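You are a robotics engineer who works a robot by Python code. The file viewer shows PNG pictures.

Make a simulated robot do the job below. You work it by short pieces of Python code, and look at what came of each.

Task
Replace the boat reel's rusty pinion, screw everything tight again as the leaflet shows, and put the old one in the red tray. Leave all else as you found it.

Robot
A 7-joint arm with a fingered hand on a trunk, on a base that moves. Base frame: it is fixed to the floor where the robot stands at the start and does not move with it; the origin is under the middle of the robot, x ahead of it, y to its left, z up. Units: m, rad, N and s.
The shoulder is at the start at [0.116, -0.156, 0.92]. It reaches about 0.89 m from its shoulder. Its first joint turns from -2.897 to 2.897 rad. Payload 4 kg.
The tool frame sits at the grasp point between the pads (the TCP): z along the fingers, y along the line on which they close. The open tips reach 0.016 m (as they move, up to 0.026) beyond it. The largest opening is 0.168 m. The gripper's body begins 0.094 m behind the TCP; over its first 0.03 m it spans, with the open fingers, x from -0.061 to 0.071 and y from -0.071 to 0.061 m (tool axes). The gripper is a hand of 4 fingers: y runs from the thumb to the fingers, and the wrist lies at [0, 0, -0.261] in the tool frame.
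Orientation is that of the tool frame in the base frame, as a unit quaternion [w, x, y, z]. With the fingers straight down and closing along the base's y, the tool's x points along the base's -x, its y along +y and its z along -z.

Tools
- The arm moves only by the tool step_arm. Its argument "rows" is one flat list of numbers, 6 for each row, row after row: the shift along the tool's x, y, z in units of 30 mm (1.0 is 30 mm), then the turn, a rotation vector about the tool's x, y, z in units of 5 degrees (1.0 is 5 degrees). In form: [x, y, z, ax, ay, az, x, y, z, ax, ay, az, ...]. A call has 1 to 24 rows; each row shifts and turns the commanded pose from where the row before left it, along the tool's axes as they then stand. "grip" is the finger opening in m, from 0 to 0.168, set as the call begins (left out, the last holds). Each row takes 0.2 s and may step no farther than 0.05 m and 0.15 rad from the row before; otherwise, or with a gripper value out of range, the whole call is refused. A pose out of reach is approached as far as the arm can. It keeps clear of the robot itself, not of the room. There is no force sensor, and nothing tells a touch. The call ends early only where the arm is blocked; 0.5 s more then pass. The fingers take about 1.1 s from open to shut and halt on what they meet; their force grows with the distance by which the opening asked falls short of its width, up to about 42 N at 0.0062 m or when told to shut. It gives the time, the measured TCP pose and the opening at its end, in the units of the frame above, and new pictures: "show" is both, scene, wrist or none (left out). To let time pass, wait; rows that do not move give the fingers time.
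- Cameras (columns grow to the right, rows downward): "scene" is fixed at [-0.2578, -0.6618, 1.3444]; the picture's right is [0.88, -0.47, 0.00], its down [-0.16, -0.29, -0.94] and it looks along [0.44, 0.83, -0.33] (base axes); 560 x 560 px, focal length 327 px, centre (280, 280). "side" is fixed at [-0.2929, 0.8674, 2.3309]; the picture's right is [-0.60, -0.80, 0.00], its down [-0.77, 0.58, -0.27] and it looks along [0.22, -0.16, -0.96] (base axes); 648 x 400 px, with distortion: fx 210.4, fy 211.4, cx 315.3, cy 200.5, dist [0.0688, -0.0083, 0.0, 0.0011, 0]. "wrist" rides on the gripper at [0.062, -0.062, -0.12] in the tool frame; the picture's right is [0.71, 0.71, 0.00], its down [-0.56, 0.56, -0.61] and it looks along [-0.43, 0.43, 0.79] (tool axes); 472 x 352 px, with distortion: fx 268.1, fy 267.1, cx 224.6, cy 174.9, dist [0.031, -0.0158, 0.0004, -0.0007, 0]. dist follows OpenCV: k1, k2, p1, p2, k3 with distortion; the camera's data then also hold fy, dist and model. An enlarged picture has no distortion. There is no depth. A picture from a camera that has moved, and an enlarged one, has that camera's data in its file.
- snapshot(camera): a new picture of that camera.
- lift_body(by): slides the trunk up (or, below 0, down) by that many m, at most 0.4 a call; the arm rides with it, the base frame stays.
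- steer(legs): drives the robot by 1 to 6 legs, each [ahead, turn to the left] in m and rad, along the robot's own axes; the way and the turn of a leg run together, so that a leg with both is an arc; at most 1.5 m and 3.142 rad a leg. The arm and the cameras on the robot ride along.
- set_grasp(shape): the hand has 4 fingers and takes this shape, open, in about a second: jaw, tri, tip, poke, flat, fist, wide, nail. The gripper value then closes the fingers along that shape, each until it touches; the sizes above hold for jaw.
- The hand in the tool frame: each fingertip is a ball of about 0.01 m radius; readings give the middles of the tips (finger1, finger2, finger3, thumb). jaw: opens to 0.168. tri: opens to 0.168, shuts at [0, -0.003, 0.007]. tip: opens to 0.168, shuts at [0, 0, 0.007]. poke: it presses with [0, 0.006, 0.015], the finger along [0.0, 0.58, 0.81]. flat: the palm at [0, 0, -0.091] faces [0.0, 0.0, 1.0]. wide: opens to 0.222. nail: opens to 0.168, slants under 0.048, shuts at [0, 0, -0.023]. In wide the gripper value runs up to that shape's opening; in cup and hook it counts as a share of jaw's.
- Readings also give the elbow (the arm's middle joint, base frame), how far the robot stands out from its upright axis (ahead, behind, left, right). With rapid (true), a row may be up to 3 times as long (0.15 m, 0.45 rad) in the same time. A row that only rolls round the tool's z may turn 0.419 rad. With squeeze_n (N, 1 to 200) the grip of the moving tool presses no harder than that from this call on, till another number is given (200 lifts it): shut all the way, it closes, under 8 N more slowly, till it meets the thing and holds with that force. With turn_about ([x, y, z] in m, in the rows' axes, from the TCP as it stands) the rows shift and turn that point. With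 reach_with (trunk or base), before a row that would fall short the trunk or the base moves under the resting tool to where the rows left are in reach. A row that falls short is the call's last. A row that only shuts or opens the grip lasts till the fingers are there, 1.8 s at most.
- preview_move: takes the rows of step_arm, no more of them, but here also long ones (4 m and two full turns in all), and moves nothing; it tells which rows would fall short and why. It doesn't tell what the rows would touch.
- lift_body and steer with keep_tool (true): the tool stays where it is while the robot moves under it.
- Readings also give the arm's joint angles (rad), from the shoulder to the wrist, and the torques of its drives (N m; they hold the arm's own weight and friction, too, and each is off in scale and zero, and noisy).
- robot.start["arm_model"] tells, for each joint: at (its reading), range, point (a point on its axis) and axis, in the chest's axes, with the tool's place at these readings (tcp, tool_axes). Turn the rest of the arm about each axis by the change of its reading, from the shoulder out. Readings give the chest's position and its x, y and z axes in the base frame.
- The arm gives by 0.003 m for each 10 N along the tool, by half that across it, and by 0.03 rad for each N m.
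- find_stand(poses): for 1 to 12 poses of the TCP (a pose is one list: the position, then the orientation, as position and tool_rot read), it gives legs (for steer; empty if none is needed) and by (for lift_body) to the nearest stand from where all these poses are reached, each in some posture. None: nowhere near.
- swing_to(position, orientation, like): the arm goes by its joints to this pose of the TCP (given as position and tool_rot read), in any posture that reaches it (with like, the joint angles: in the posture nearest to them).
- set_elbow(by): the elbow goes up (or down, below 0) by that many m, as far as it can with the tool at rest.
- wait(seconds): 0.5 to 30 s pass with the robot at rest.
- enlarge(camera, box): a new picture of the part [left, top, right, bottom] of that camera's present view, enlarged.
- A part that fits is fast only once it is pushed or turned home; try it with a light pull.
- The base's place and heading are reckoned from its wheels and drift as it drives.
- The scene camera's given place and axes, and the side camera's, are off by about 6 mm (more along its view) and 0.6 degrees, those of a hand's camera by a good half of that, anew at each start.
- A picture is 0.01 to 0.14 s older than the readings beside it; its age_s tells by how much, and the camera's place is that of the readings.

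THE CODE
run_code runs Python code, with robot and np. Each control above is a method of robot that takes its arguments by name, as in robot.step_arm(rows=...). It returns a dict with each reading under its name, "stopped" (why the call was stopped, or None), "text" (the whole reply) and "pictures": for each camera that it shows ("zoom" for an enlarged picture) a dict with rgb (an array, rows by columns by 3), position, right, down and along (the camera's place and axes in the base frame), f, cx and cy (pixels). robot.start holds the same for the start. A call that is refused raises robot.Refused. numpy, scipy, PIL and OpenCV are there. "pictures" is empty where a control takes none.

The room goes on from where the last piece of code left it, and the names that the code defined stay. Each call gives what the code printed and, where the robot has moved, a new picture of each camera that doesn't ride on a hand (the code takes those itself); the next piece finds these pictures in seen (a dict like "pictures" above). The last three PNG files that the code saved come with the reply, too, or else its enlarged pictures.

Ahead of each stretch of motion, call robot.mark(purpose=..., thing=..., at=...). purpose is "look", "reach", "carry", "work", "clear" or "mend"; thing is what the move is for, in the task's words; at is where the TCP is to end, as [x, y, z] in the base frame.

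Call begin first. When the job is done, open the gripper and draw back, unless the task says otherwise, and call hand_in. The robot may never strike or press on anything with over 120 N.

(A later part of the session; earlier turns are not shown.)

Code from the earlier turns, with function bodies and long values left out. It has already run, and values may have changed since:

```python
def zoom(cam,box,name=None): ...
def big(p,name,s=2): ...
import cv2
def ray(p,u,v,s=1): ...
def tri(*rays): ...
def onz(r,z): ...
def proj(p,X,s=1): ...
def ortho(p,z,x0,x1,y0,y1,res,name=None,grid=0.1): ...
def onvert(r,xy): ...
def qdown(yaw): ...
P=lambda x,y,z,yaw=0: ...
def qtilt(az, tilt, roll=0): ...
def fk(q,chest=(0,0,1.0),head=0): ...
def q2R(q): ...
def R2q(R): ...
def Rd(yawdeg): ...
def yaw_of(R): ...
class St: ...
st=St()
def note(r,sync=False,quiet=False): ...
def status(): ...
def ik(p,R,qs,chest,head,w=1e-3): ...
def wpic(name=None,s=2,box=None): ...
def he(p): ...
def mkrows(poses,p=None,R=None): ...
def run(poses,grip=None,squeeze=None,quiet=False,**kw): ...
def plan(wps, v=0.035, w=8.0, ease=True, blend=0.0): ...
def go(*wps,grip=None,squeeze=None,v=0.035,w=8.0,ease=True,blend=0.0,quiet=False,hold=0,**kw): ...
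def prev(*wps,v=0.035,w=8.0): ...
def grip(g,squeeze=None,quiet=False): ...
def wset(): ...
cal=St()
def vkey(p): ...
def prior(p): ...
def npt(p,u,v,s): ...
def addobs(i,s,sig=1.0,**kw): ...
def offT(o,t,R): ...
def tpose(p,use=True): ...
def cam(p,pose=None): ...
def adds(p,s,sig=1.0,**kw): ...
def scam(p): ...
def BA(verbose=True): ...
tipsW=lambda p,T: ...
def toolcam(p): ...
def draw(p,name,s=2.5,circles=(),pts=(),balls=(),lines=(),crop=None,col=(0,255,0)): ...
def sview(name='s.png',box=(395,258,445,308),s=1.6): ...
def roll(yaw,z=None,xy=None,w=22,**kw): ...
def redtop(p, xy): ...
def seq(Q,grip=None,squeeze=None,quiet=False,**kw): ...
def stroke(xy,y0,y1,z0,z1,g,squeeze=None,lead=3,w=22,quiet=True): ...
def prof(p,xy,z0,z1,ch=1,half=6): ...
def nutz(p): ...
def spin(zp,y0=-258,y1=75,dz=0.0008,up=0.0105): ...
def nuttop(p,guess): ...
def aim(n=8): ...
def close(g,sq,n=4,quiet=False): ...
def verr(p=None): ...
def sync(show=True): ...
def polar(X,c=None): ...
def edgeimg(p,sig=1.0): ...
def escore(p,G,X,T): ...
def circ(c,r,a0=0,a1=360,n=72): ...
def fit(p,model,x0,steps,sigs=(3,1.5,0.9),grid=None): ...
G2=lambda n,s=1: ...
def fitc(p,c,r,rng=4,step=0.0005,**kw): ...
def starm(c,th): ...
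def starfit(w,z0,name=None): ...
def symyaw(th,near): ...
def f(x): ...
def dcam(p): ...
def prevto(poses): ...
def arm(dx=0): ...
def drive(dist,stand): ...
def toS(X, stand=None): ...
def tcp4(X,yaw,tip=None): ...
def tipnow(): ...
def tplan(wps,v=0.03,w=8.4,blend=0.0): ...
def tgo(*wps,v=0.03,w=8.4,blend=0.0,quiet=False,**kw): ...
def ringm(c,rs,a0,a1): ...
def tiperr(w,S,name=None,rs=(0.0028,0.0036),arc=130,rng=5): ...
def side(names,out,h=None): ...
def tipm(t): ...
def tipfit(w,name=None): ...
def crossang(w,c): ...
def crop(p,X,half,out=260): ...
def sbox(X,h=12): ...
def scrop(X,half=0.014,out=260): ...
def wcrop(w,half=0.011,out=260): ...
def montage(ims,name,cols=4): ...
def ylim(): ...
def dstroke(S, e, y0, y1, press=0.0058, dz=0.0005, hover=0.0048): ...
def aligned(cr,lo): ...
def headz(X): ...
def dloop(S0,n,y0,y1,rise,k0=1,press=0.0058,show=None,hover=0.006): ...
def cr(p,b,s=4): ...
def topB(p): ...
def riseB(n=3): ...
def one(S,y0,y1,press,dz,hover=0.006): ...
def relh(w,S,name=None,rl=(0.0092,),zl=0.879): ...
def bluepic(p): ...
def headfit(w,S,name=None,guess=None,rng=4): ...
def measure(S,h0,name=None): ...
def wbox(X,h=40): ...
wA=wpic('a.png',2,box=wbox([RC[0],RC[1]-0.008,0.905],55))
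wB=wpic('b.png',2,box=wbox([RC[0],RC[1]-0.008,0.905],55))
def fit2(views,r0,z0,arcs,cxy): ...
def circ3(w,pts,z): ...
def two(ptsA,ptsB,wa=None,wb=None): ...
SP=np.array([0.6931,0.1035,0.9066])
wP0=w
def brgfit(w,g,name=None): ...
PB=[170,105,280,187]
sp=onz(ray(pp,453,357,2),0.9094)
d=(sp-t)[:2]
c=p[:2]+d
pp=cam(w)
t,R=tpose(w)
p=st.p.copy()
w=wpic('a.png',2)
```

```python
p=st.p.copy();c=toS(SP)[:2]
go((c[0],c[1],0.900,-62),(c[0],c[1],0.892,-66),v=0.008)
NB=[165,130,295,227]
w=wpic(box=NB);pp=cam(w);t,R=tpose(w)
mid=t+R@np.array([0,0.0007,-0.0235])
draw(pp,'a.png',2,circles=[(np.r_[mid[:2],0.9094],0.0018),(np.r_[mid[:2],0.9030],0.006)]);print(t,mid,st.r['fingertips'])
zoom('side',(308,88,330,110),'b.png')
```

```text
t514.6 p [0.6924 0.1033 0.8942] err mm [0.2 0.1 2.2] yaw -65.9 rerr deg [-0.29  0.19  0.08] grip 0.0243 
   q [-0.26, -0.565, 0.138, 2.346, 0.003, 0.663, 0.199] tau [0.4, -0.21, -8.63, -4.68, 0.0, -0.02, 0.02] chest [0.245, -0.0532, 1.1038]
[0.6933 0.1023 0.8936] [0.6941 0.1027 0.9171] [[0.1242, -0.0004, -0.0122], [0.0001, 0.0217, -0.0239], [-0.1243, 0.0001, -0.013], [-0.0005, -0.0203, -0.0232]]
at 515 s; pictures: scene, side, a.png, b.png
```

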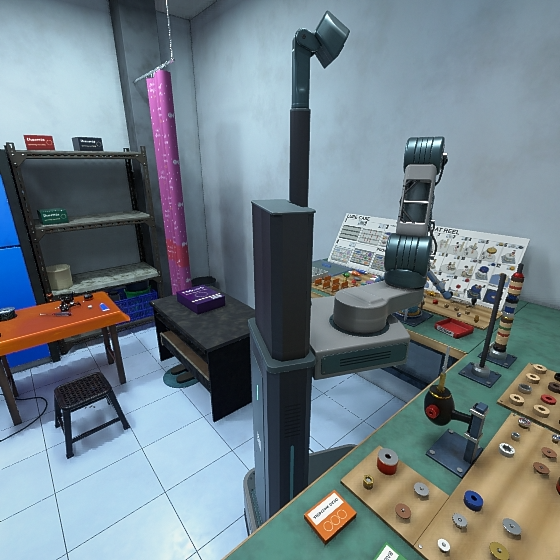

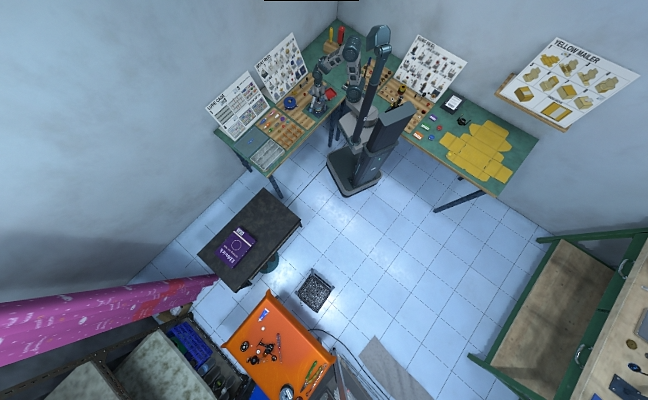

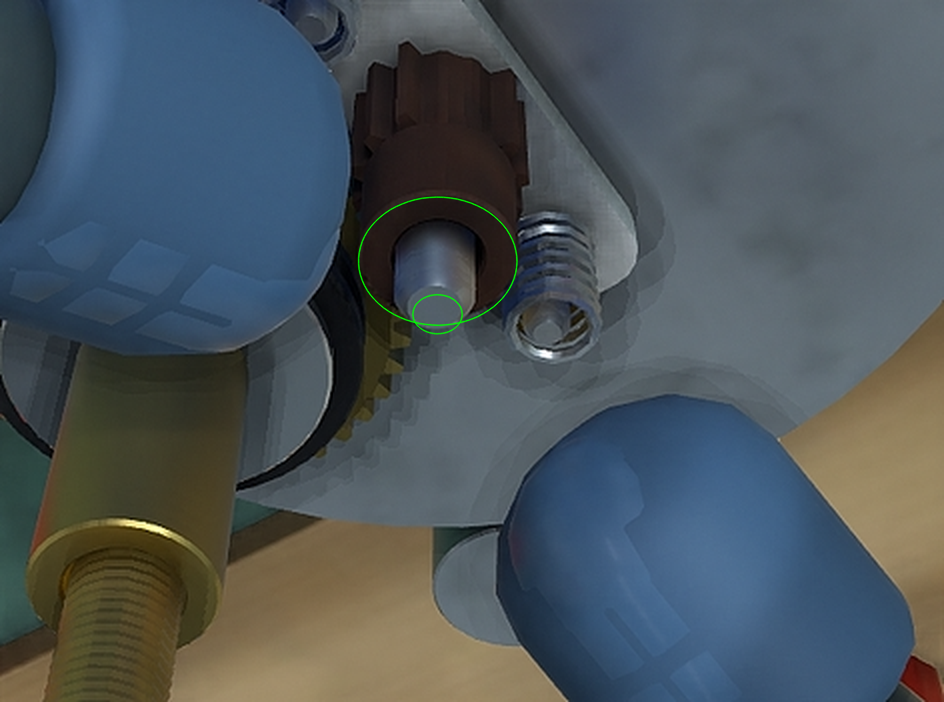

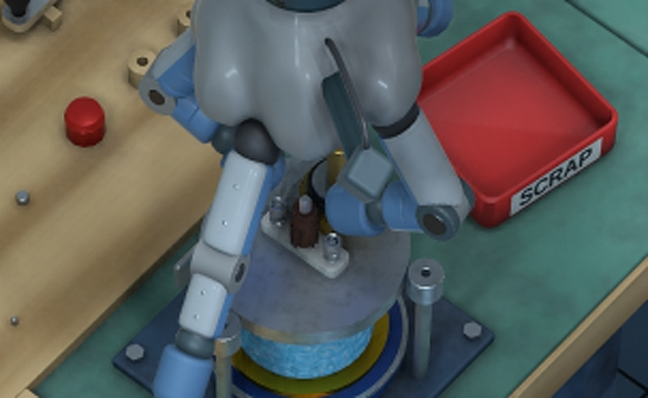

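```python
p=st.p.copy()
go((p[0]-0.0002,p[1],p[2]-0.0093,-66),v=0.003)
w=wpic(box=NB);pp=cam(w);t,R=tpose(w);mid=t+R@np.array([0,0.0007,-0.0235]);print(mid,st.r['fingertips'])
draw(pp,'a.png',2,circles=[(np.r_[mid[:2],0.9094],0.0018),(np.r_[mid[:2],0.9030],0.006)])
close(0.0,5,3)
wg=wpic('b.png',2,box=NB)
```

```text
t516.0 p [0.692  0.1037 0.8837] err mm [0.  0.5 1. ] yaw -65.8 rerr deg [-0.35  0.09  0.18] grip 0.0243 
   q [-0.262, -0.567, 0.168, 2.356, 0.003, 0.621, 0.201] tau [1.07, -0.04, -9.23, -4.91, -0.01, 0.0, -0.01] chest [0.2451, -0.0531, 1.1038]
[0.6925 0.1036 0.9066] [[0.1242, -0.0004, -0.0122], [0.0001, 0.0217, -0.0239], [-0.1243, 0.0001, -0.013], [-0.0005, -0.0203, -0.0232]]
t517.9 p [0.6922 0.1025 0.8857] err mm [ 0.2 -0.7  3. ] yaw -65.8 rerr deg [-0.29  0.19  0.18] grip 0.0051 
   q [-0.262, -0.567, 0.162, 2.356, 0.003, 0.627, 0.201] tau [0.32, 0.02, -7.95, -3.65, -0.08, 0.12, 0.07] chest [0.2448, -0.0533, 1.1038]
   tips [[0.1072, -0.0001, 0.0005], [-0.0004, 0.0125, -0.0244], [-0.1074, -0.0005, 0.0], [0.0001, -0.0117, -0.0232]]
at 518 s; pictures: scene, side, a.png, b.png
```

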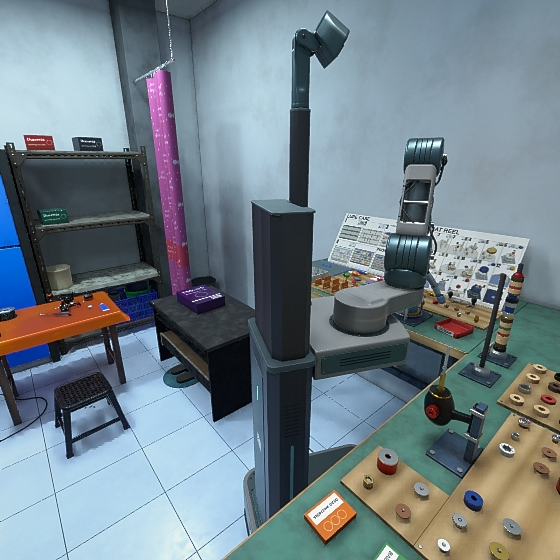

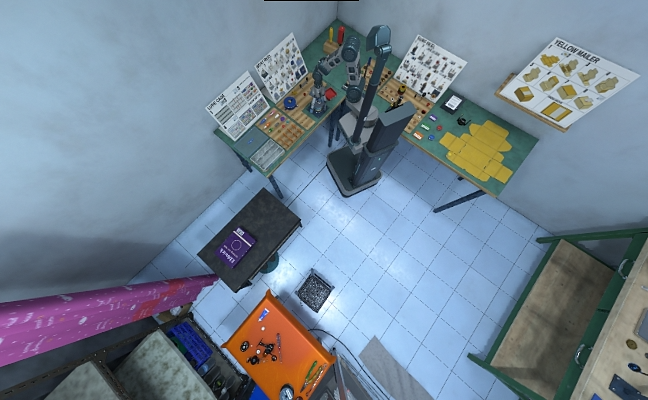

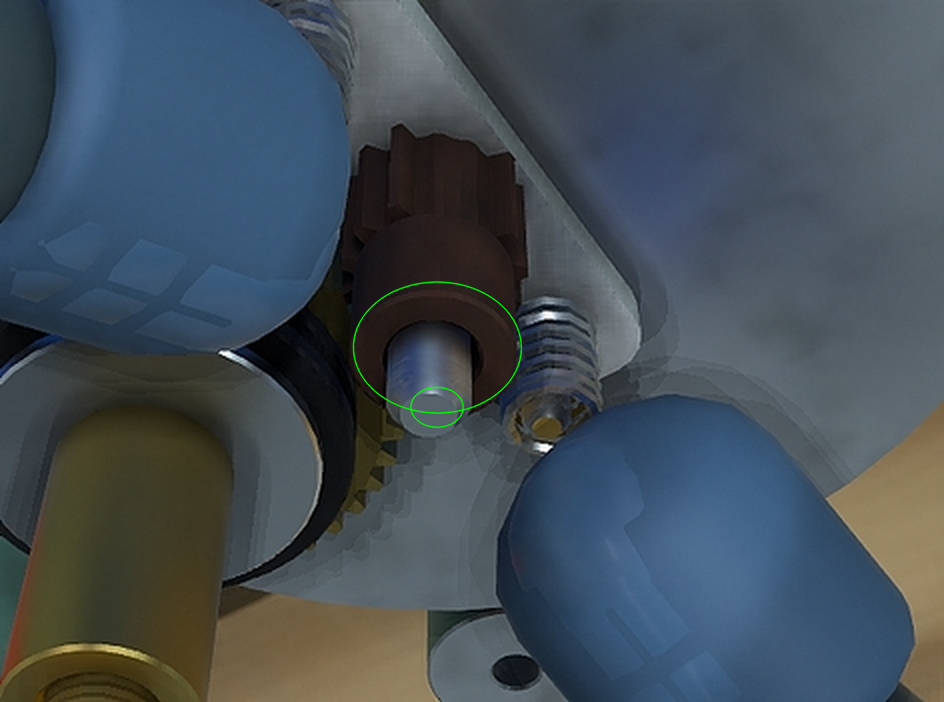

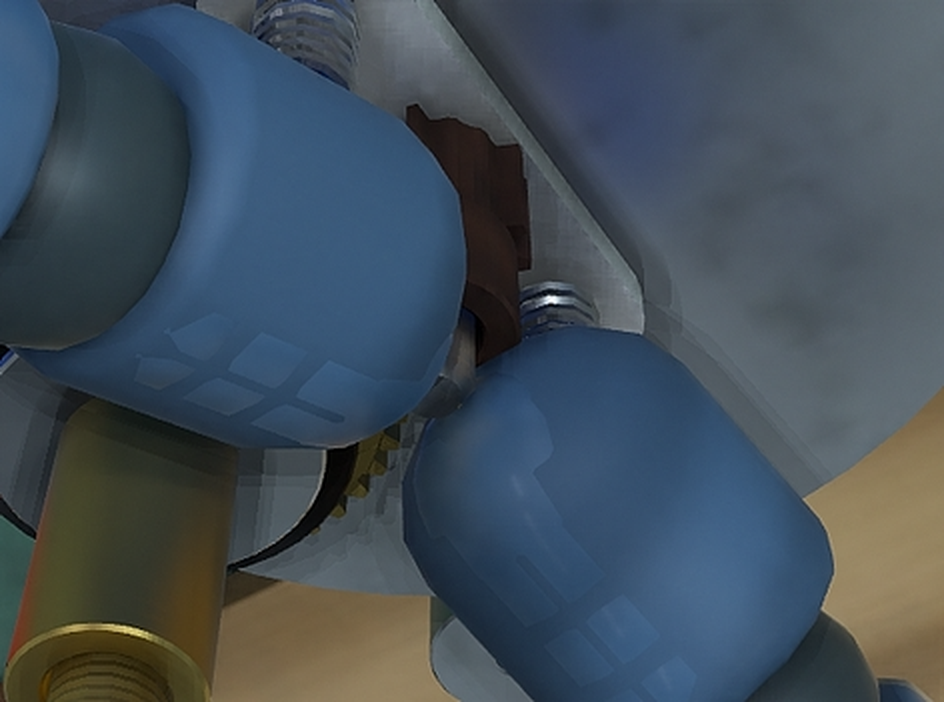

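```python
sync();p=st.p.copy()
go((p[0],p[1],p[2]+0.009,-66),v=0.004)
print(st.r['fingertips'])
w=wpic('a.png',2,box=[165,105,295,202]);zoom('side',(308,88,330,110),'b.png')
```

```text
aim - record mm [0.4 0.  0.8]
t519.0 p [0.6931 0.1037 0.8928] err mm [0.7 0.5 0.3] yaw -65.8 rerr deg [-0.35  0.09  0.18] grip 0.003 
   q [-0.262, -0.565, 0.143, 2.349, 0.003, 0.654, 0.199] tau [-0.04, -0.3, -9.45, -5.24, 0.0, -0.03, 0.07] chest [0.2451, -0.0532, 1.1037]
[[0.1023, 0.0005, 0.0017], [0.0002, 0.0112, -0.0229], [-0.1017, 0.0005, 0.0024], [-0.0001, -0.0115, -0.0234]]
at 519 s; pictures: scene, side, a.png, b.png
```

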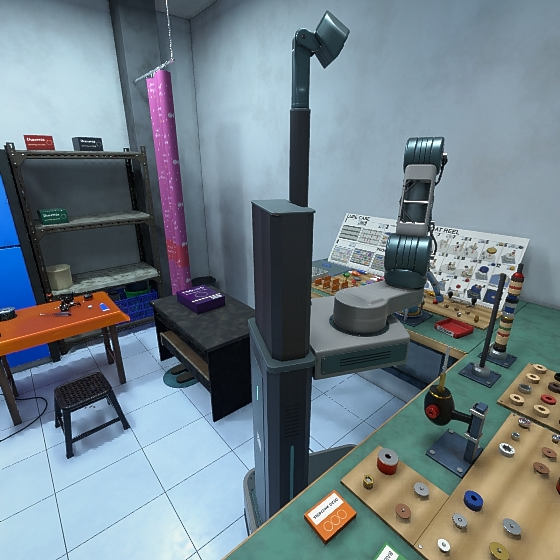

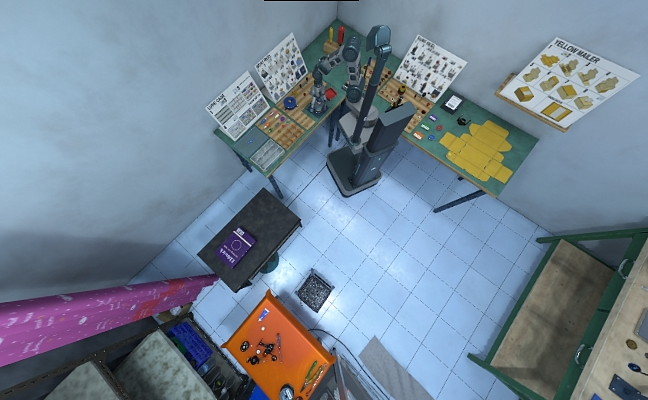

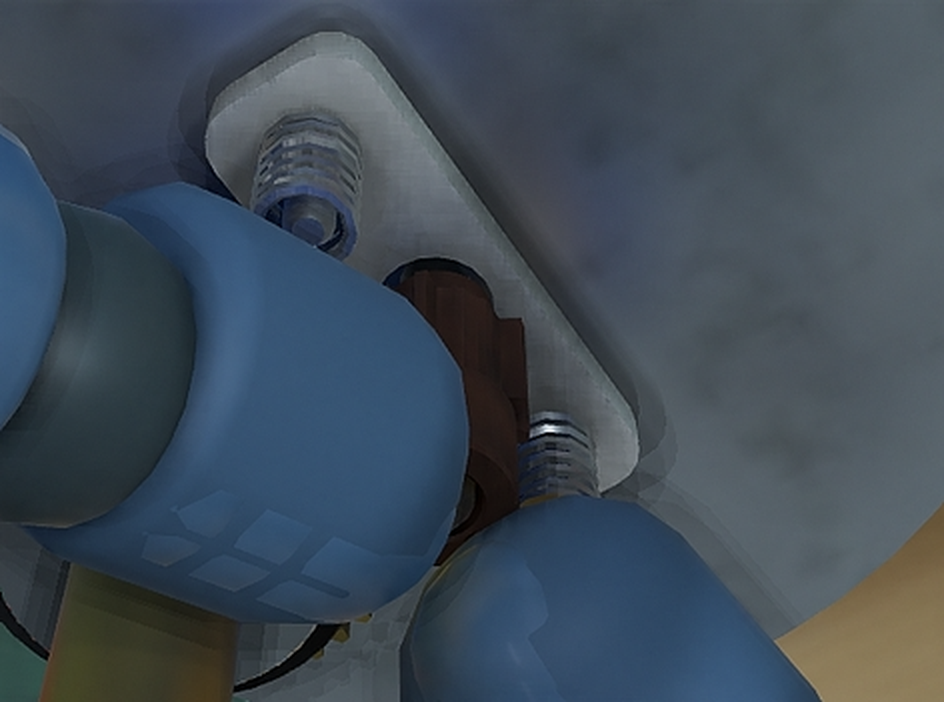

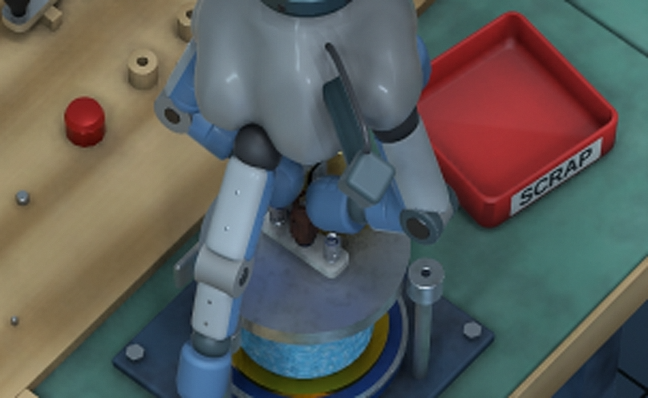

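```python
robot.mark(purpose='carry',thing='rusty pinion (to the red tray)',at=[0.74,-0.065,0.812])
p=st.p.copy()
go((p[0]-0.0004,p[1]-0.0002,p[2]+0.026,-66),v=0.006)
print(st.r['fingertips'])
w=wpic('a.png',2,box=[165,85,295,182]);zoom('side',(308,88,330,110),'b.png')
```

```text
t520.7 p [0.691  0.1039 0.918 ] err mm [-1.   0.9 -0.5] yaw -65.8 rerr deg [-0.45  0.15  0.18] grip 0.0031 
   q [-0.262, -0.569, 0.063, 2.328, 0.005, 0.756, 0.202] tau [0.58, 0.05, -8.46, -5.53, -0.02, 0.07, 0.0] chest [0.245, -0.0532, 1.1038]
[[0.1023, 0.0005, 0.0017], [0.0002, 0.0112, -0.0229], [-0.1017, 0.0005, 0.0024], [-0.0001, -0.0115, -0.0234]]
at 521 s; pictures: scene, side, a.png, b.png
```

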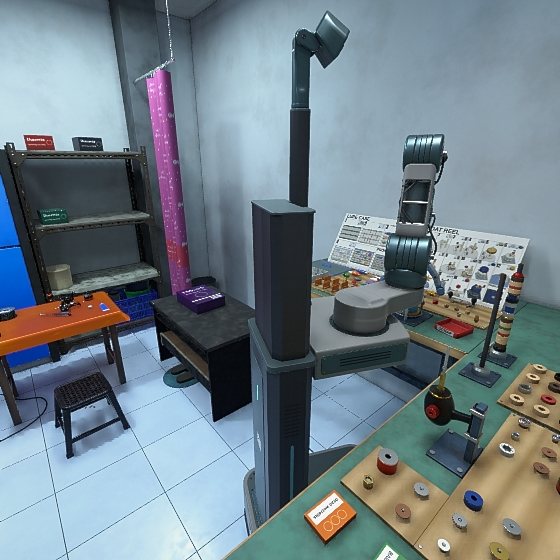

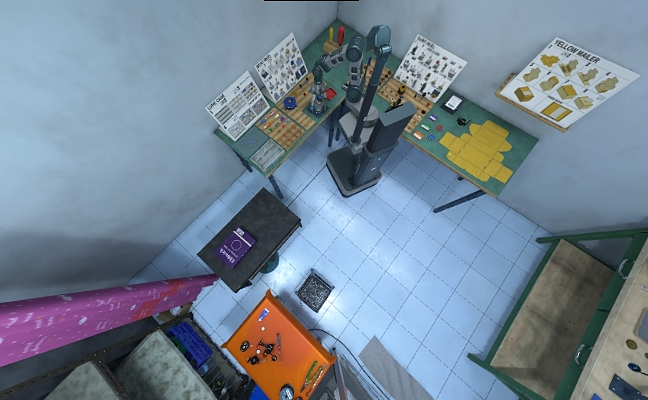

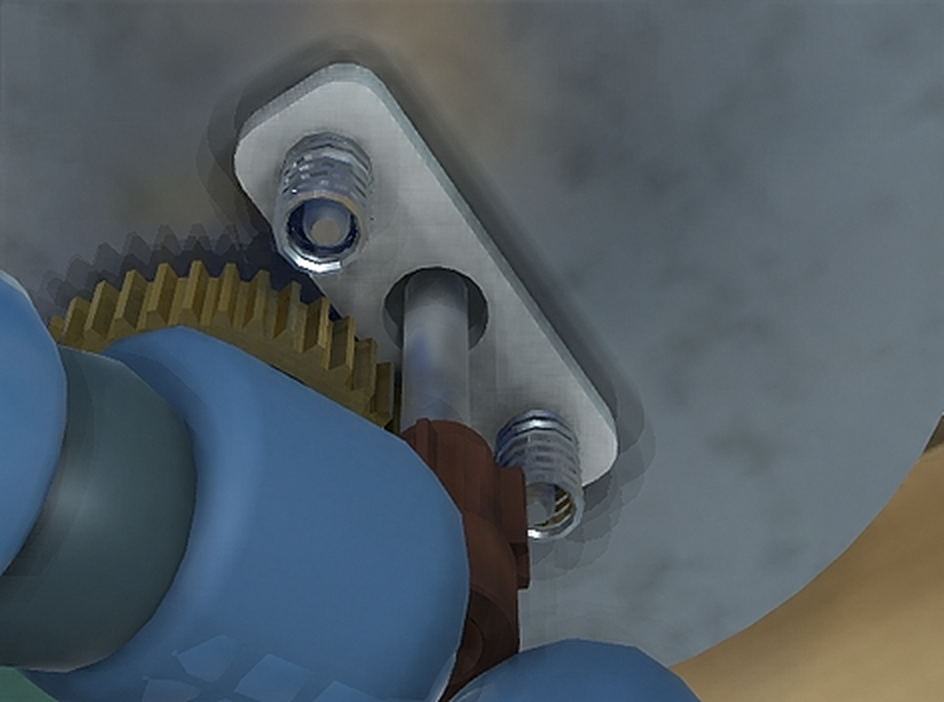

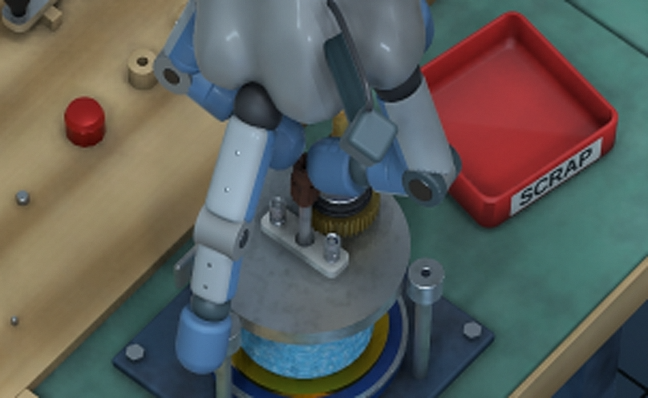

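```python
p=st.p.copy()
go((p[0],p[1],0.962,-66),(p[0]+0.008,p[1]-0.025,0.972,-62),(0.735,-0.05,0.955,-45),(0.741,-0.068,0.91,-42),(0.741,-0.068,0.845,-42),v=0.018)
w=wpic('a.png',2);zoom('side',(315,80,345,110),'b.png');sview('c.png',(425,295,485,355))
```

```text
t524.9 p [ 0.7414 -0.0681  0.8455] err mm [ 0.4 -0.1  0.5] yaw -42.2 rerr deg [-0.39  0.27 -0.2 ] grip 0.0025 
   q [0.143, -0.539, 0.33, 2.313, 0.005, 0.506, -0.646] tau [0.54, -0.2, -10.87, -4.34, 0.08, -0.06, 0.07] chest [0.2451, -0.0532, 1.1038]
at 525 s; pictures: scene, side, a.png, b.png, c.png
```

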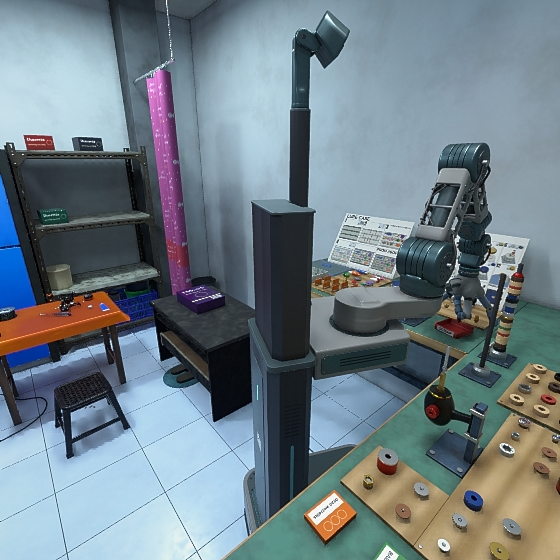

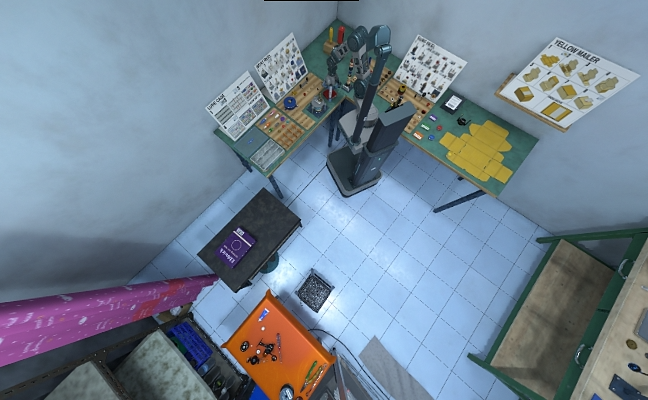

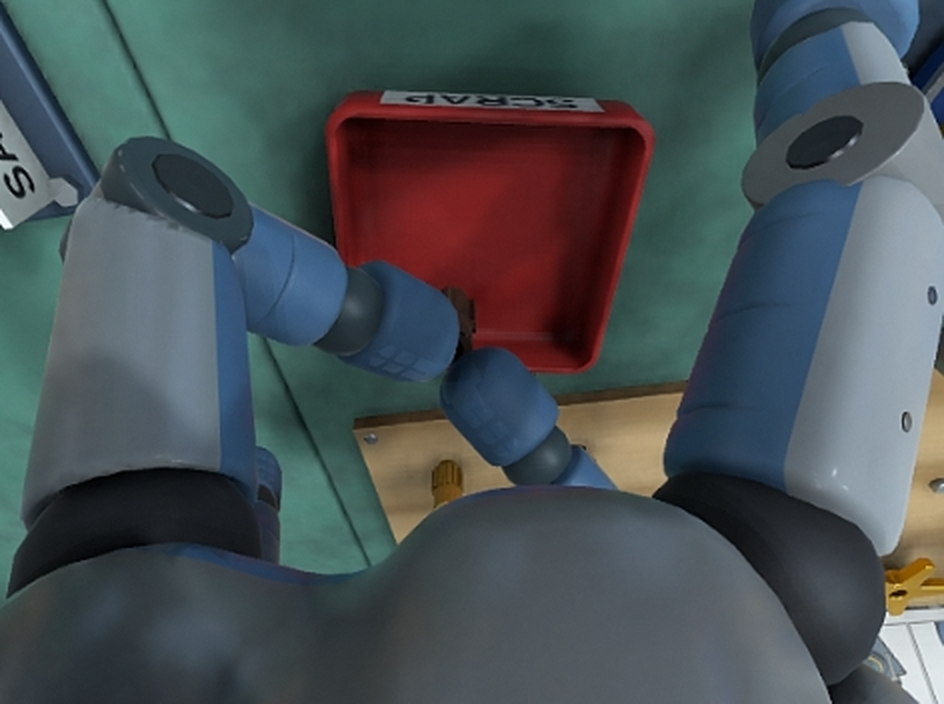

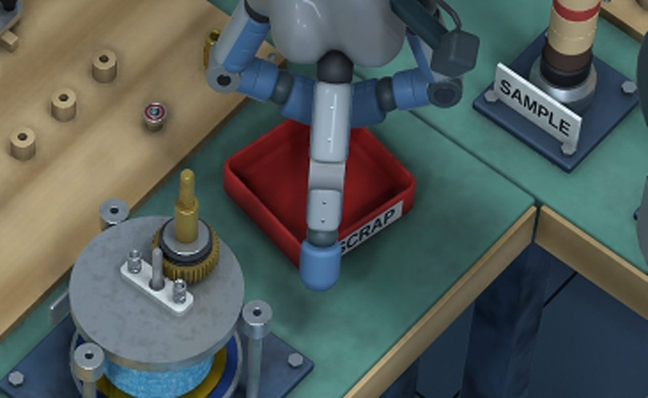

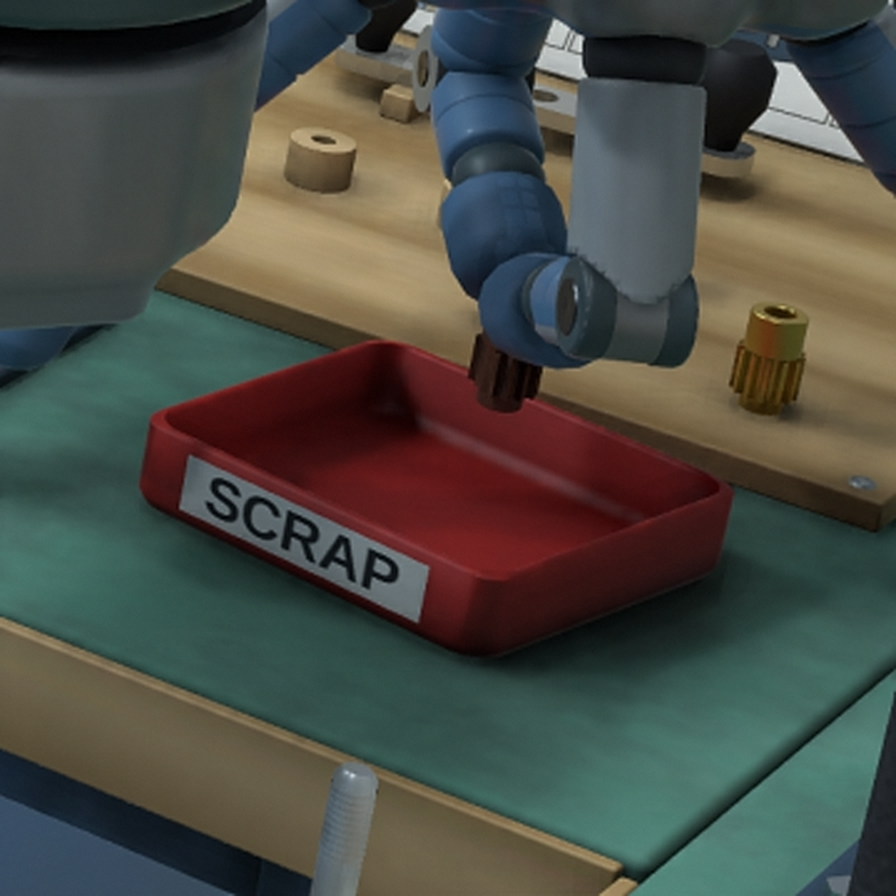

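```python
ps=scam(zoom('scene',(425,295,485,355)));t,R=tpose(w)
print('old bottom',onvert(ray(ps,503,403,1.6),t[:2]),t)
PN=cal.L['pinN']
for v in (314,350,392,408): print(v,onvert(ray(ps,770,v,1.6),PN[:2]))
print(st.r['fingertips'])
p=st.p.copy()
go((p[0],p[1],0.8145,-42),v=0.008)
sview('a.png',(425,295,485,355))
robot.mark(purpose='clear',thing='rusty pinion',at=[0.76,-0.068,0.87])
close(0.028,5,2)
sview('b.png',(425,295,485,355))
```

```text
old bottom [ 0.7409 -0.069   0.8397] [ 0.7408 -0.0689  0.8457]
314 [ 0.8501 -0.0624  0.8335]
350 [ 0.8509 -0.0638  0.8245]
392 [ 0.8517 -0.0655  0.814 ]
408 [ 0.8521 -0.0661  0.8099]
[[0.1023, 0.0005, 0.0017], [0.0002, 0.0112, -0.0229], [-0.1017, 0.0005, 0.0024], [-0.0001, -0.0115, -0.0234]]
t526.2 p [ 0.7398 -0.0692  0.8154] err mm [-1.2 -1.2  0.9] yaw -42.2 rerr deg [-0.39  0.27 -0.2 ] grip 0.0025 
   q [0.141, -0.538, 0.433, 2.314, 0.005, 0.401, -0.646] tau [0.79, 0.0, -11.45, -3.61, 0.06, -0.08, 0.06] chest [0.2452, -0.0532, 1.1038]
t527.8 p [ 0.7399 -0.0692  0.8155] err mm [-1.1 -1.2  1. ] yaw -42.2 rerr deg [-0.28  0.23 -0.2 ] grip 0.0275 
   q [0.141, -0.538, 0.433, 2.314, 0.005, 0.401, -0.646] tau [0.66, 0.08, -11.02, -3.7, 0.05, 0.01, 0.02] chest [0.2451, -0.0532, 1.1038]
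   tips [[0.1228, 0.0003, -0.0115], [-0.0004, 0.024, -0.0227], [-0.123, 0.0005, -0.0128], [-0.0003, -0.0233, -0.0228]]
at 528 s; pictures: scene, side, a.png, b.png
```

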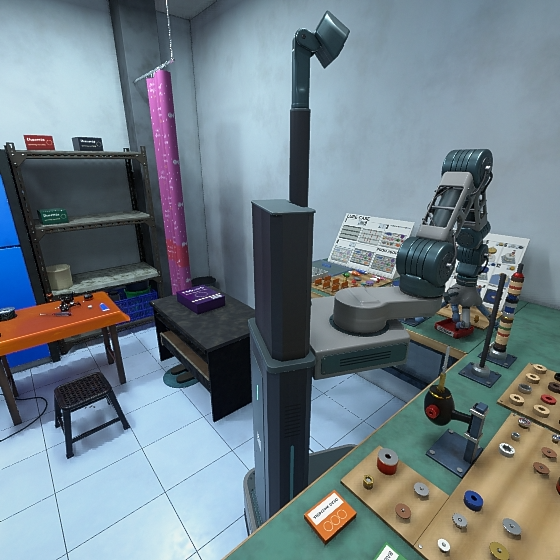

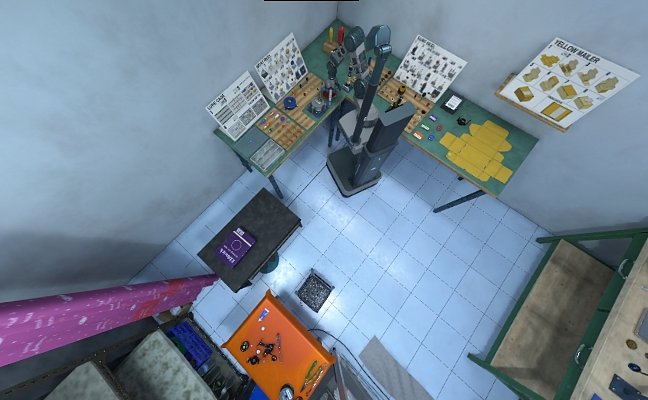

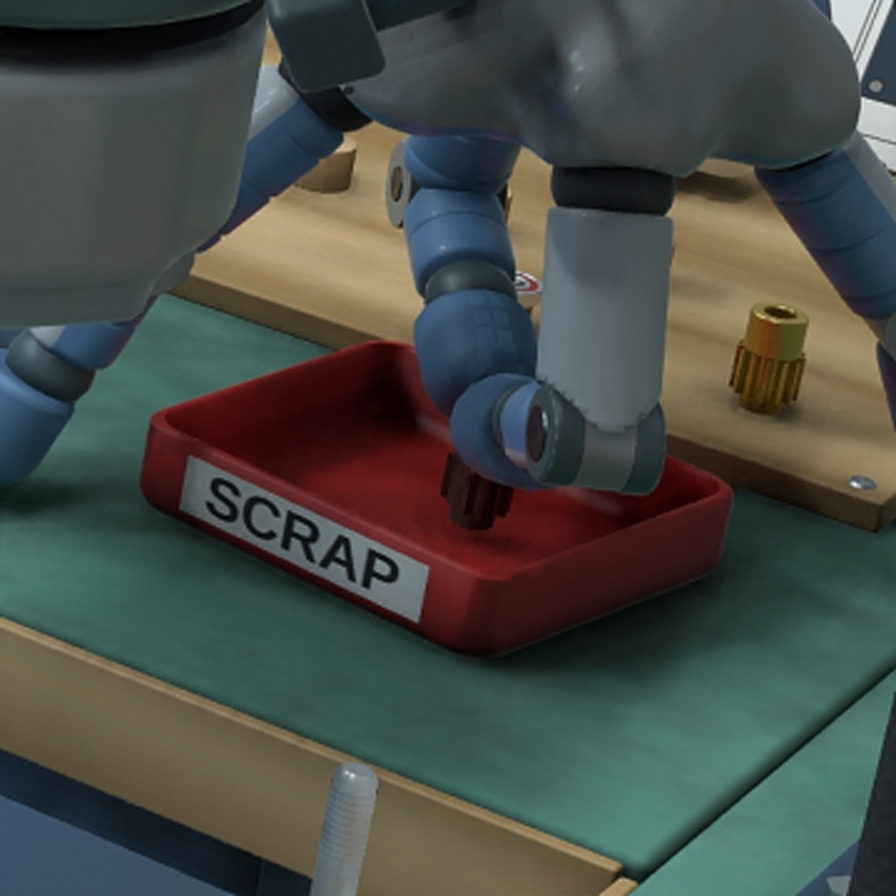

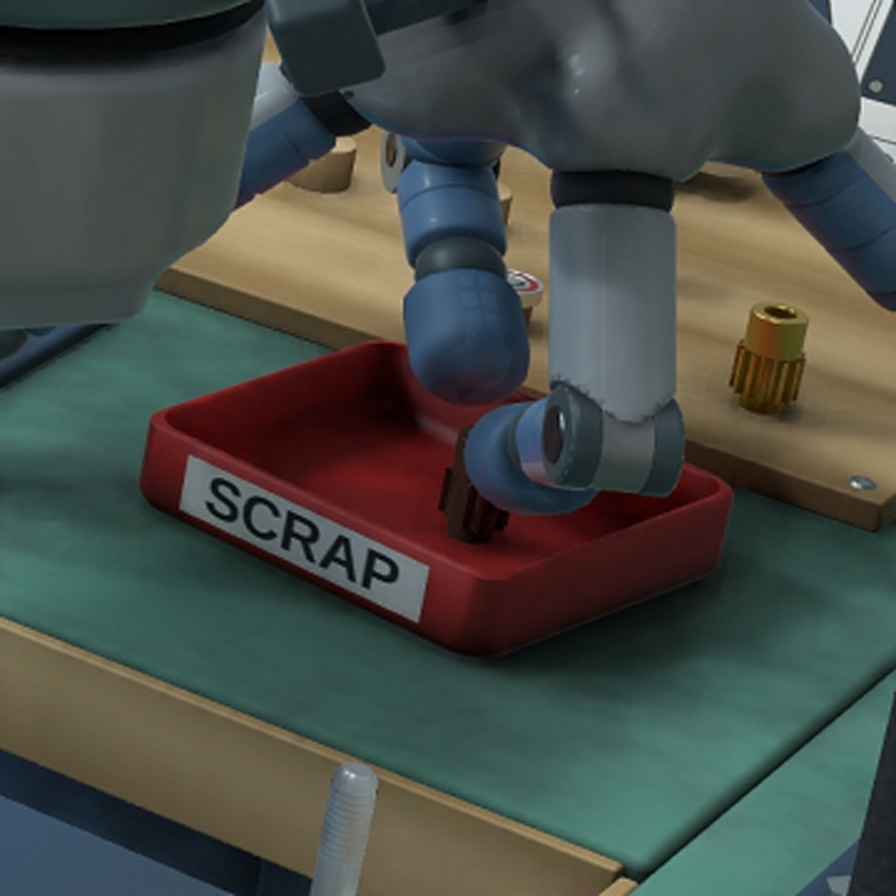

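```python
def bear(w,pts,z,c,s=2):
    p=cam(w);o=[]
    for u,v in pts:
        X=onz(ray(p,u,v,s),z)[:2]-c[:2];o.append((round(np.degrees(np.arctan2(X[1],X[0]))%360,1),round(np.linalg.norm(X)*1e3,1)))
    return o
print('old wA',bear(wA,[(526,200),(558,188),(594,192),(645,291)],0.8845,SP))
print('old wB',bear(wB,[(509,233),(535,216),(567,215)],0.8845,SP))
print('old wP0',bear(wP0,[(390,217),(416,190),(528,202),(546,235)],0.8845,SP))
print('gear',bear(wA,[(19,155),(19,200),(27,242),(290,484),(256,484),(222,479),(325,478),(358,470),(492,172),(477,136),(460,103),(438,73),(411,46),(492,206)],0.8923,np.array([0.6982,0.0783])))
p=st.p.copy()
go((p[0],p[1],0.85,-42),(0.79,-0.066,0.885,-55),v=0.02)
robot.mark(purpose='reach',thing='new pinion',at=[0.851,-0.064,0.838])
r=note(robot.set_grasp(shape='tip'),quiet=True)
c=toS(PN)[:2]
go((c[0]-0.01,c[1],0.88,-72),(c[0],c[1],0.866,-78),grip=0.028,v=0.015)
wN=wpic('a.png',2,box=[185,95,265,155]);print(wN['id'])
```

```text
old wA [(np.float64(229.5), np.float64(7.2)), (np.float64(206.1), np.float64(7.4)), (np.float64(182.1), np.float64(7.6)), (np.float64(107.3), np.float64(6.9))]
old wB [(np.float64(228.4), np.float64(7.5)), (np.float64(206.0), np.float64(8.0)), (np.float64(183.5), np.float64(7.9))]
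old wP0 [(np.float64(197.3), np.float64(7.8)), (np.float64(174.7), np.float64(8.3)), (np.float64(107.4), np.float64(8.1)), (np.float64(83.6), np.float64(7.5))]
gear [(np.float64(275.6), np.float64(20.1)), (np.float64(285.2), np.float64(20.0)), (np.float64(294.2), np.float64(19.8)), (np.float64(22.9), np.float64(19.9)), (np.float64(14.1), np.float64(20.1)), (np.float64(5.6), np.float64(20.4)), (np.float64(32.3), np.float64(19.6)), (np.float64(41.3), np.float64(19.7)), (np.float64(126.0), np.float64(20.5)), (np.float64(133.9), np.float64(20.3)), (np.float64(141.4), np.float64(20.1)), (np.float64(149.0), np.float64(19.9)), (np.float64(156.9), np.float64(19.6)), (np.float64(119.1), np.float64(19.9))]
t529.5 p [ 0.7892 -0.0682  0.8872] err mm [-0.8 -2.2  2.2] yaw -55.3 rerr deg [-0.15  0.21 -0.28] grip 0.0275 
   q [0.094, -0.442, 0.326, 2.107, 0.003, 0.714, -0.464] tau [0.34, -0.15, -11.36, -5.33, 0.06, 0.0, 0.08] chest [0.245, -0.0532, 1.1038]
t532.1 p [ 0.851  -0.0657  0.867 ] err mm [ 0.3 -2.   1. ] yaw -78.0 rerr deg [-0.16 -0.02  0.02] grip 0.0618 
   q [0.012, -0.309, 0.534, 1.854, 0.002, 0.756, -0.119] tau [0.91, -0.5, -14.01, -5.33, 0.01, -0.07, -0.01] chest [0.2449, -0.0532, 1.1038]
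193
at 533 s; pictures: scene, side, a.png
```

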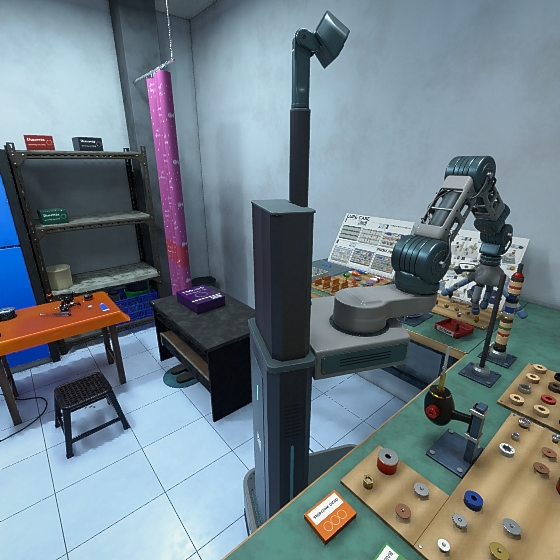

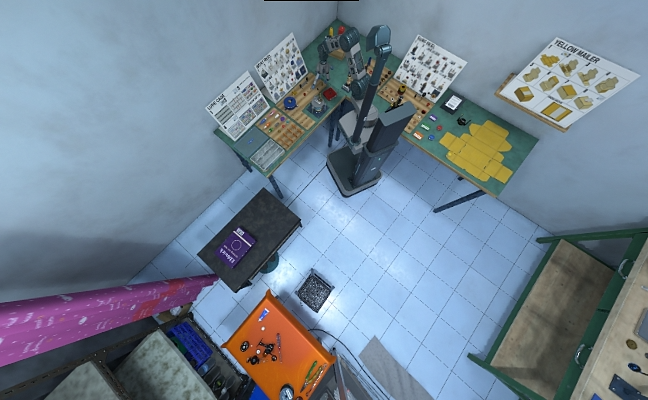

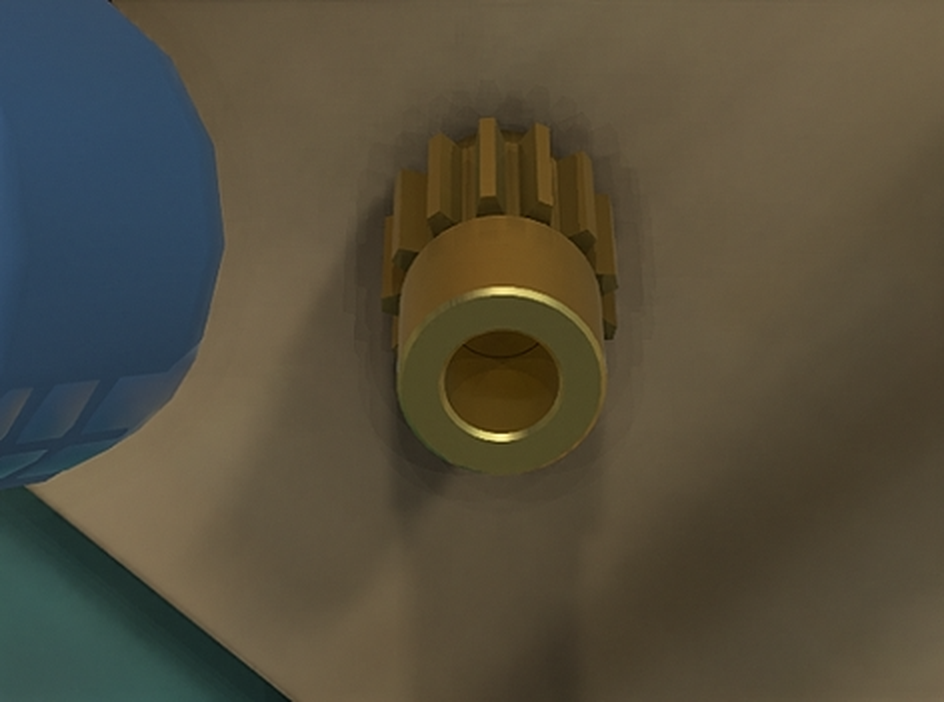

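```python
p=cam(wN);t,R=tpose(wN)
x,s=fit(p,lambda y:ringm([y[0],y[1],0.834],(y[2],y[3]),0,360),np.r_[PN[:2],0.0033,0.0058],[3e-4,3e-4,2e-4,2e-4],grid=[(a,b,0,0) for a,b in G2(7)]);print(x,s,x[:2]-t[:2])
draw(p,'a.png',2,circles=[(np.r_[x[:2],0.834],x[2]),(np.r_[x[:2],0.834],x[3]),(np.r_[x[:2],0.8245],0.006),(np.r_[x[:2],0.8245],0.0072),(np.r_[x[:2],0.8145],0.0072)])
o=bear(wN,[(403,251),(436,215),(487,197),(544,204),(590,233),(613,279)],0.8245,x[:2]);print(o)
o=bear(wN,[(399,170),(436,135),(487,118),(541,123),(584,152),(607,196)],0.8145,x[:2]);print(o)
def teethphase(w,c,z0,z1,a0,a1,n,r=0.0069):
    p=cam(w);im=p['rgb'].astype(np.float32).mean(2);A=np.arange(a0,a1,0.5);v=[]
    for a in A:
        P=np.array([[c[0]+r*np.cos(np.radians(a)),c[1]+r*np.sin(np.radians(a)),z] for z in np.linspace(z0,z1,8)]);u=np.array([proj(p,X) for X in P],np.float32)
        v.append(cv2.remap(im,u[:,0][None],u[:,1][None],cv2.INTER_LINEAR).mean())
    return A,np.array(v)
XN=x.copy()
```

```text
[ 0.8514 -0.0641  0.0033  0.006 ] 1.1136177912979022 [0.001 0.002]
[(np.float64(205.1), np.float64(6.8)), (np.float64(179.9), np.float64(7.0)), (np.float64(153.6), np.float64(7.1)), (np.float64(125.9), np.float64(7.0)), (np.float64(99.0), np.float64(7.1)), (np.float64(71.8), np.float64(6.9))]
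[(np.float64(203.1), np.float64(7.4)), (np.float64(178.1), np.float64(7.5)), (np.float64(152.8), np.float64(7.6)), (np.float64(127.7), np.float64(7.6)), (np.float64(102.8), np.float64(7.4)), (np.float64(77.0), np.float64(7.1))]
at 533 s; pictures: a.png
```

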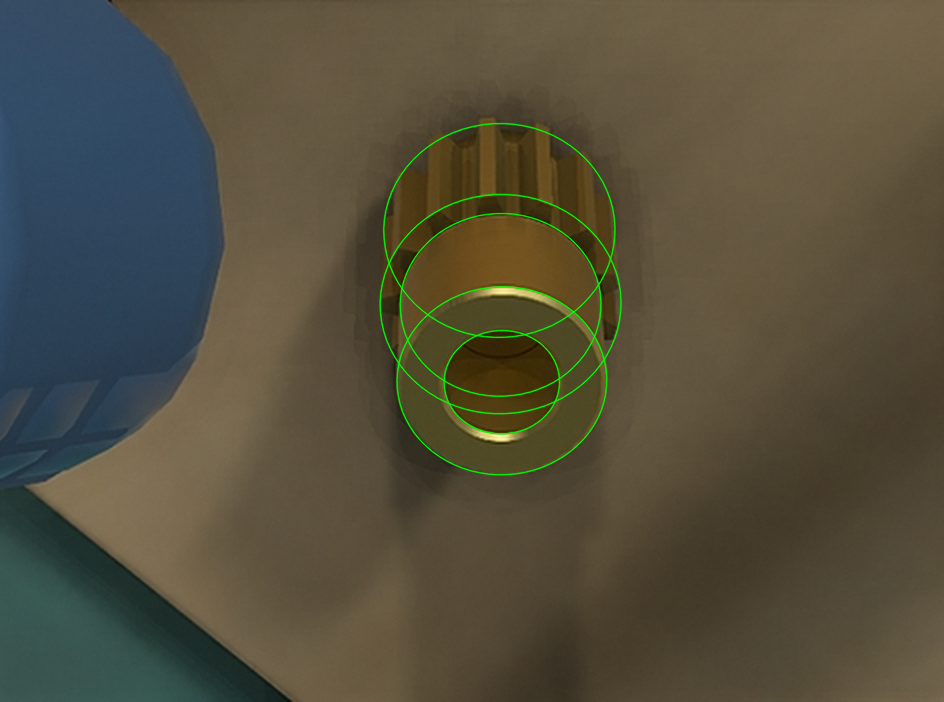

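```python
m=np.array(st.r['position']);tg=m[:2]+(XN[:2]-t[:2])+[-0.0003,0];print(tg)
go((tg[0],tg[1],0.846,-78),(tg[0],tg[1],0.8372,-78),grip=0.024,v=0.006)
def pinfit(w,g,name=None,free=False):
    p=cam(w);t,R=tpose(w)
    if free: x,s=fit(p,lambda y:ringm(y[:3],(0.0033,0.006),0,360),g,[3e-4,3e-4,1e-3],grid=[(a,b,0) for a,b in G2(6)])
    else:
        x,s=fit(p,lambda y:ringm([y[0],y[1],g[2]],(0.0033,0.006),0,360),g[:2],[3e-4,3e-4],grid=G2(7));x=np.r_[x,g[2]]
    if name: draw(p,name,2,circles=[(x,0.0033),(x,0.006),(x-[0,0,0.020],0.0071),(x-[0,0,0.0095],0.0071)],pts=[np.r_[t[:2],x[2]]])
    return x,s,t
w=wpic(box=PB);x,s,t=pinfit(w,np.r_[XN[:2],0.834],'a.png');print(np.round((x-t)*1e3,1),s)
```

```text
[ 0.8517 -0.0637]
t534.1 p [ 0.8512 -0.0648  0.838 ] err mm [-0.5 -1.1  0.8] yaw -77.9 rerr deg [-0.16 -0.02  0.09] grip 0.0242 
   q [0.01, -0.309, 0.609, 1.857, 0.002, 0.677, -0.117] tau [0.75, -0.1, -14.15, -4.85, -0.03, -0.07, 0.03] chest [0.2452, -0.0532, 1.1038]
[ 1.1  0.7 -3.9] 1.2102588484722956
at 534 s; pictures: scene, side, a.png
```

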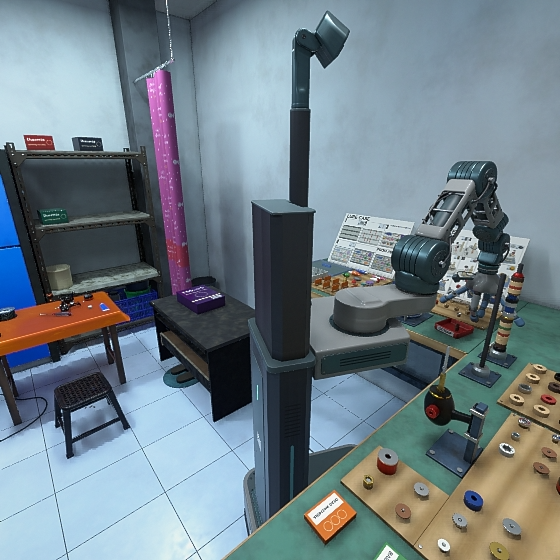

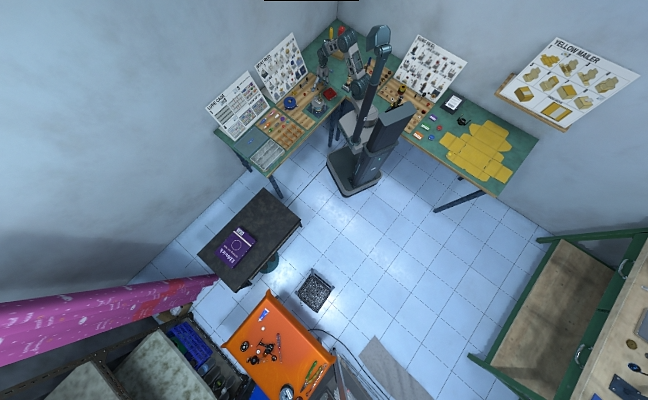

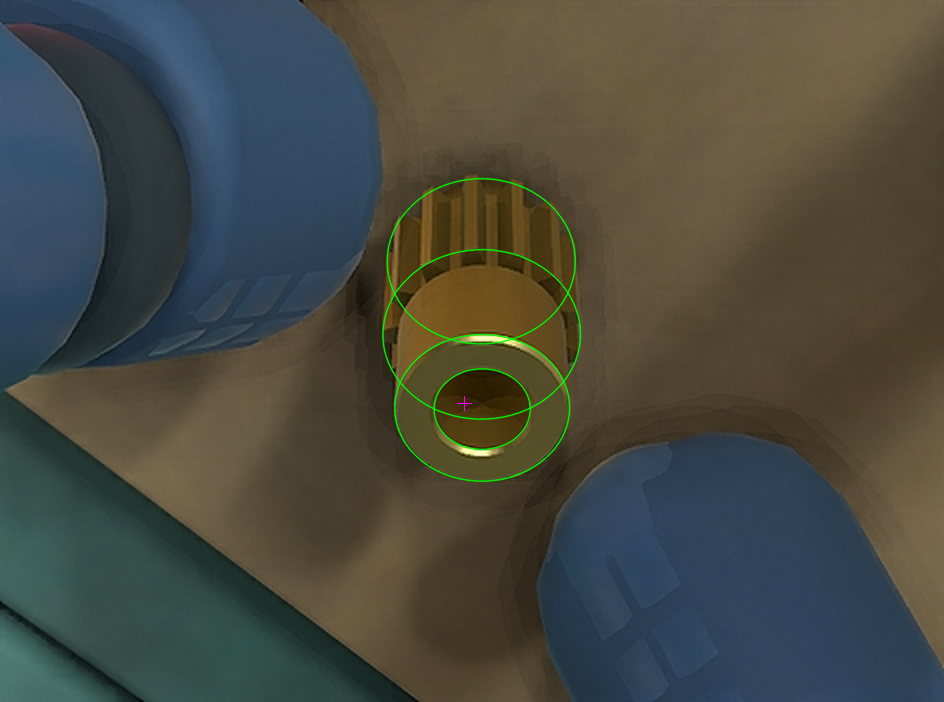

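```python
p=st.p.copy();c=p[:2]+[0.0004,0.0008]
seq([[c[0],c[1],p[2],-78]]*2,quiet=True)
close(0.004,6,3)
wg=wpic(box=PB);x,s,t=pinfit(wg,np.r_[XN[:2],0.8345],'a.png');print(np.round((x-t)*1e3,1),s)
robot.mark(purpose='carry',thing='new pinion (onto the spool shaft)',at=[0.692,0.104,0.912])
go((c[0],c[1],p[2]+0.016,-78),v=0.006)
w=wpic(box=PB);x,s,t=pinfit(w,tpose(w)[0]+[0.0006,0,-0.0033],'b.png');print(np.round((x-t)*1e3,1),s)
ps=sview('c.png',(455,290,515,350))
```

```text
t536.3 p [ 0.851  -0.0649  0.838 ] err mm [-1.1 -2.   0.8] yaw -77.9 rerr deg [-0.16 -0.02  0.09] grip 0.0094 
   q [0.01, -0.309, 0.607, 1.859, 0.002, 0.677, -0.117] tau [0.68, 0.0, -14.53, -5.25, -0.01, 0.05, 0.04] chest [0.2451, -0.0532, 1.1038]
   tips [[0.1045, -0.0008, 0.0012], [-0.0005, 0.0152, 0.0054], [-0.1046, 0.0001, 0.0023], [-0.0004, -0.0111, 0.0057]]
[ 2.3  1.3 -3.4] 1.1523388188549966
t537.6 p [ 0.8517 -0.0633  0.8536] err mm [-0.4 -0.4  0.4] yaw -77.9 rerr deg [-0.16 -0.02  0.09] grip 0.0094 
   q [0.007, -0.309, 0.567, 1.855, 0.002, 0.719, -0.115] tau [0.72, -0.25, -14.45, -5.04, 0.0, 0.08, 0.02] chest [0.2451, -0.0532, 1.1038]
[ 1.4  1.2 -3.3] 1.1458675628586856
at 538 s; pictures: scene, side, a.png, b.png, c.png
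```

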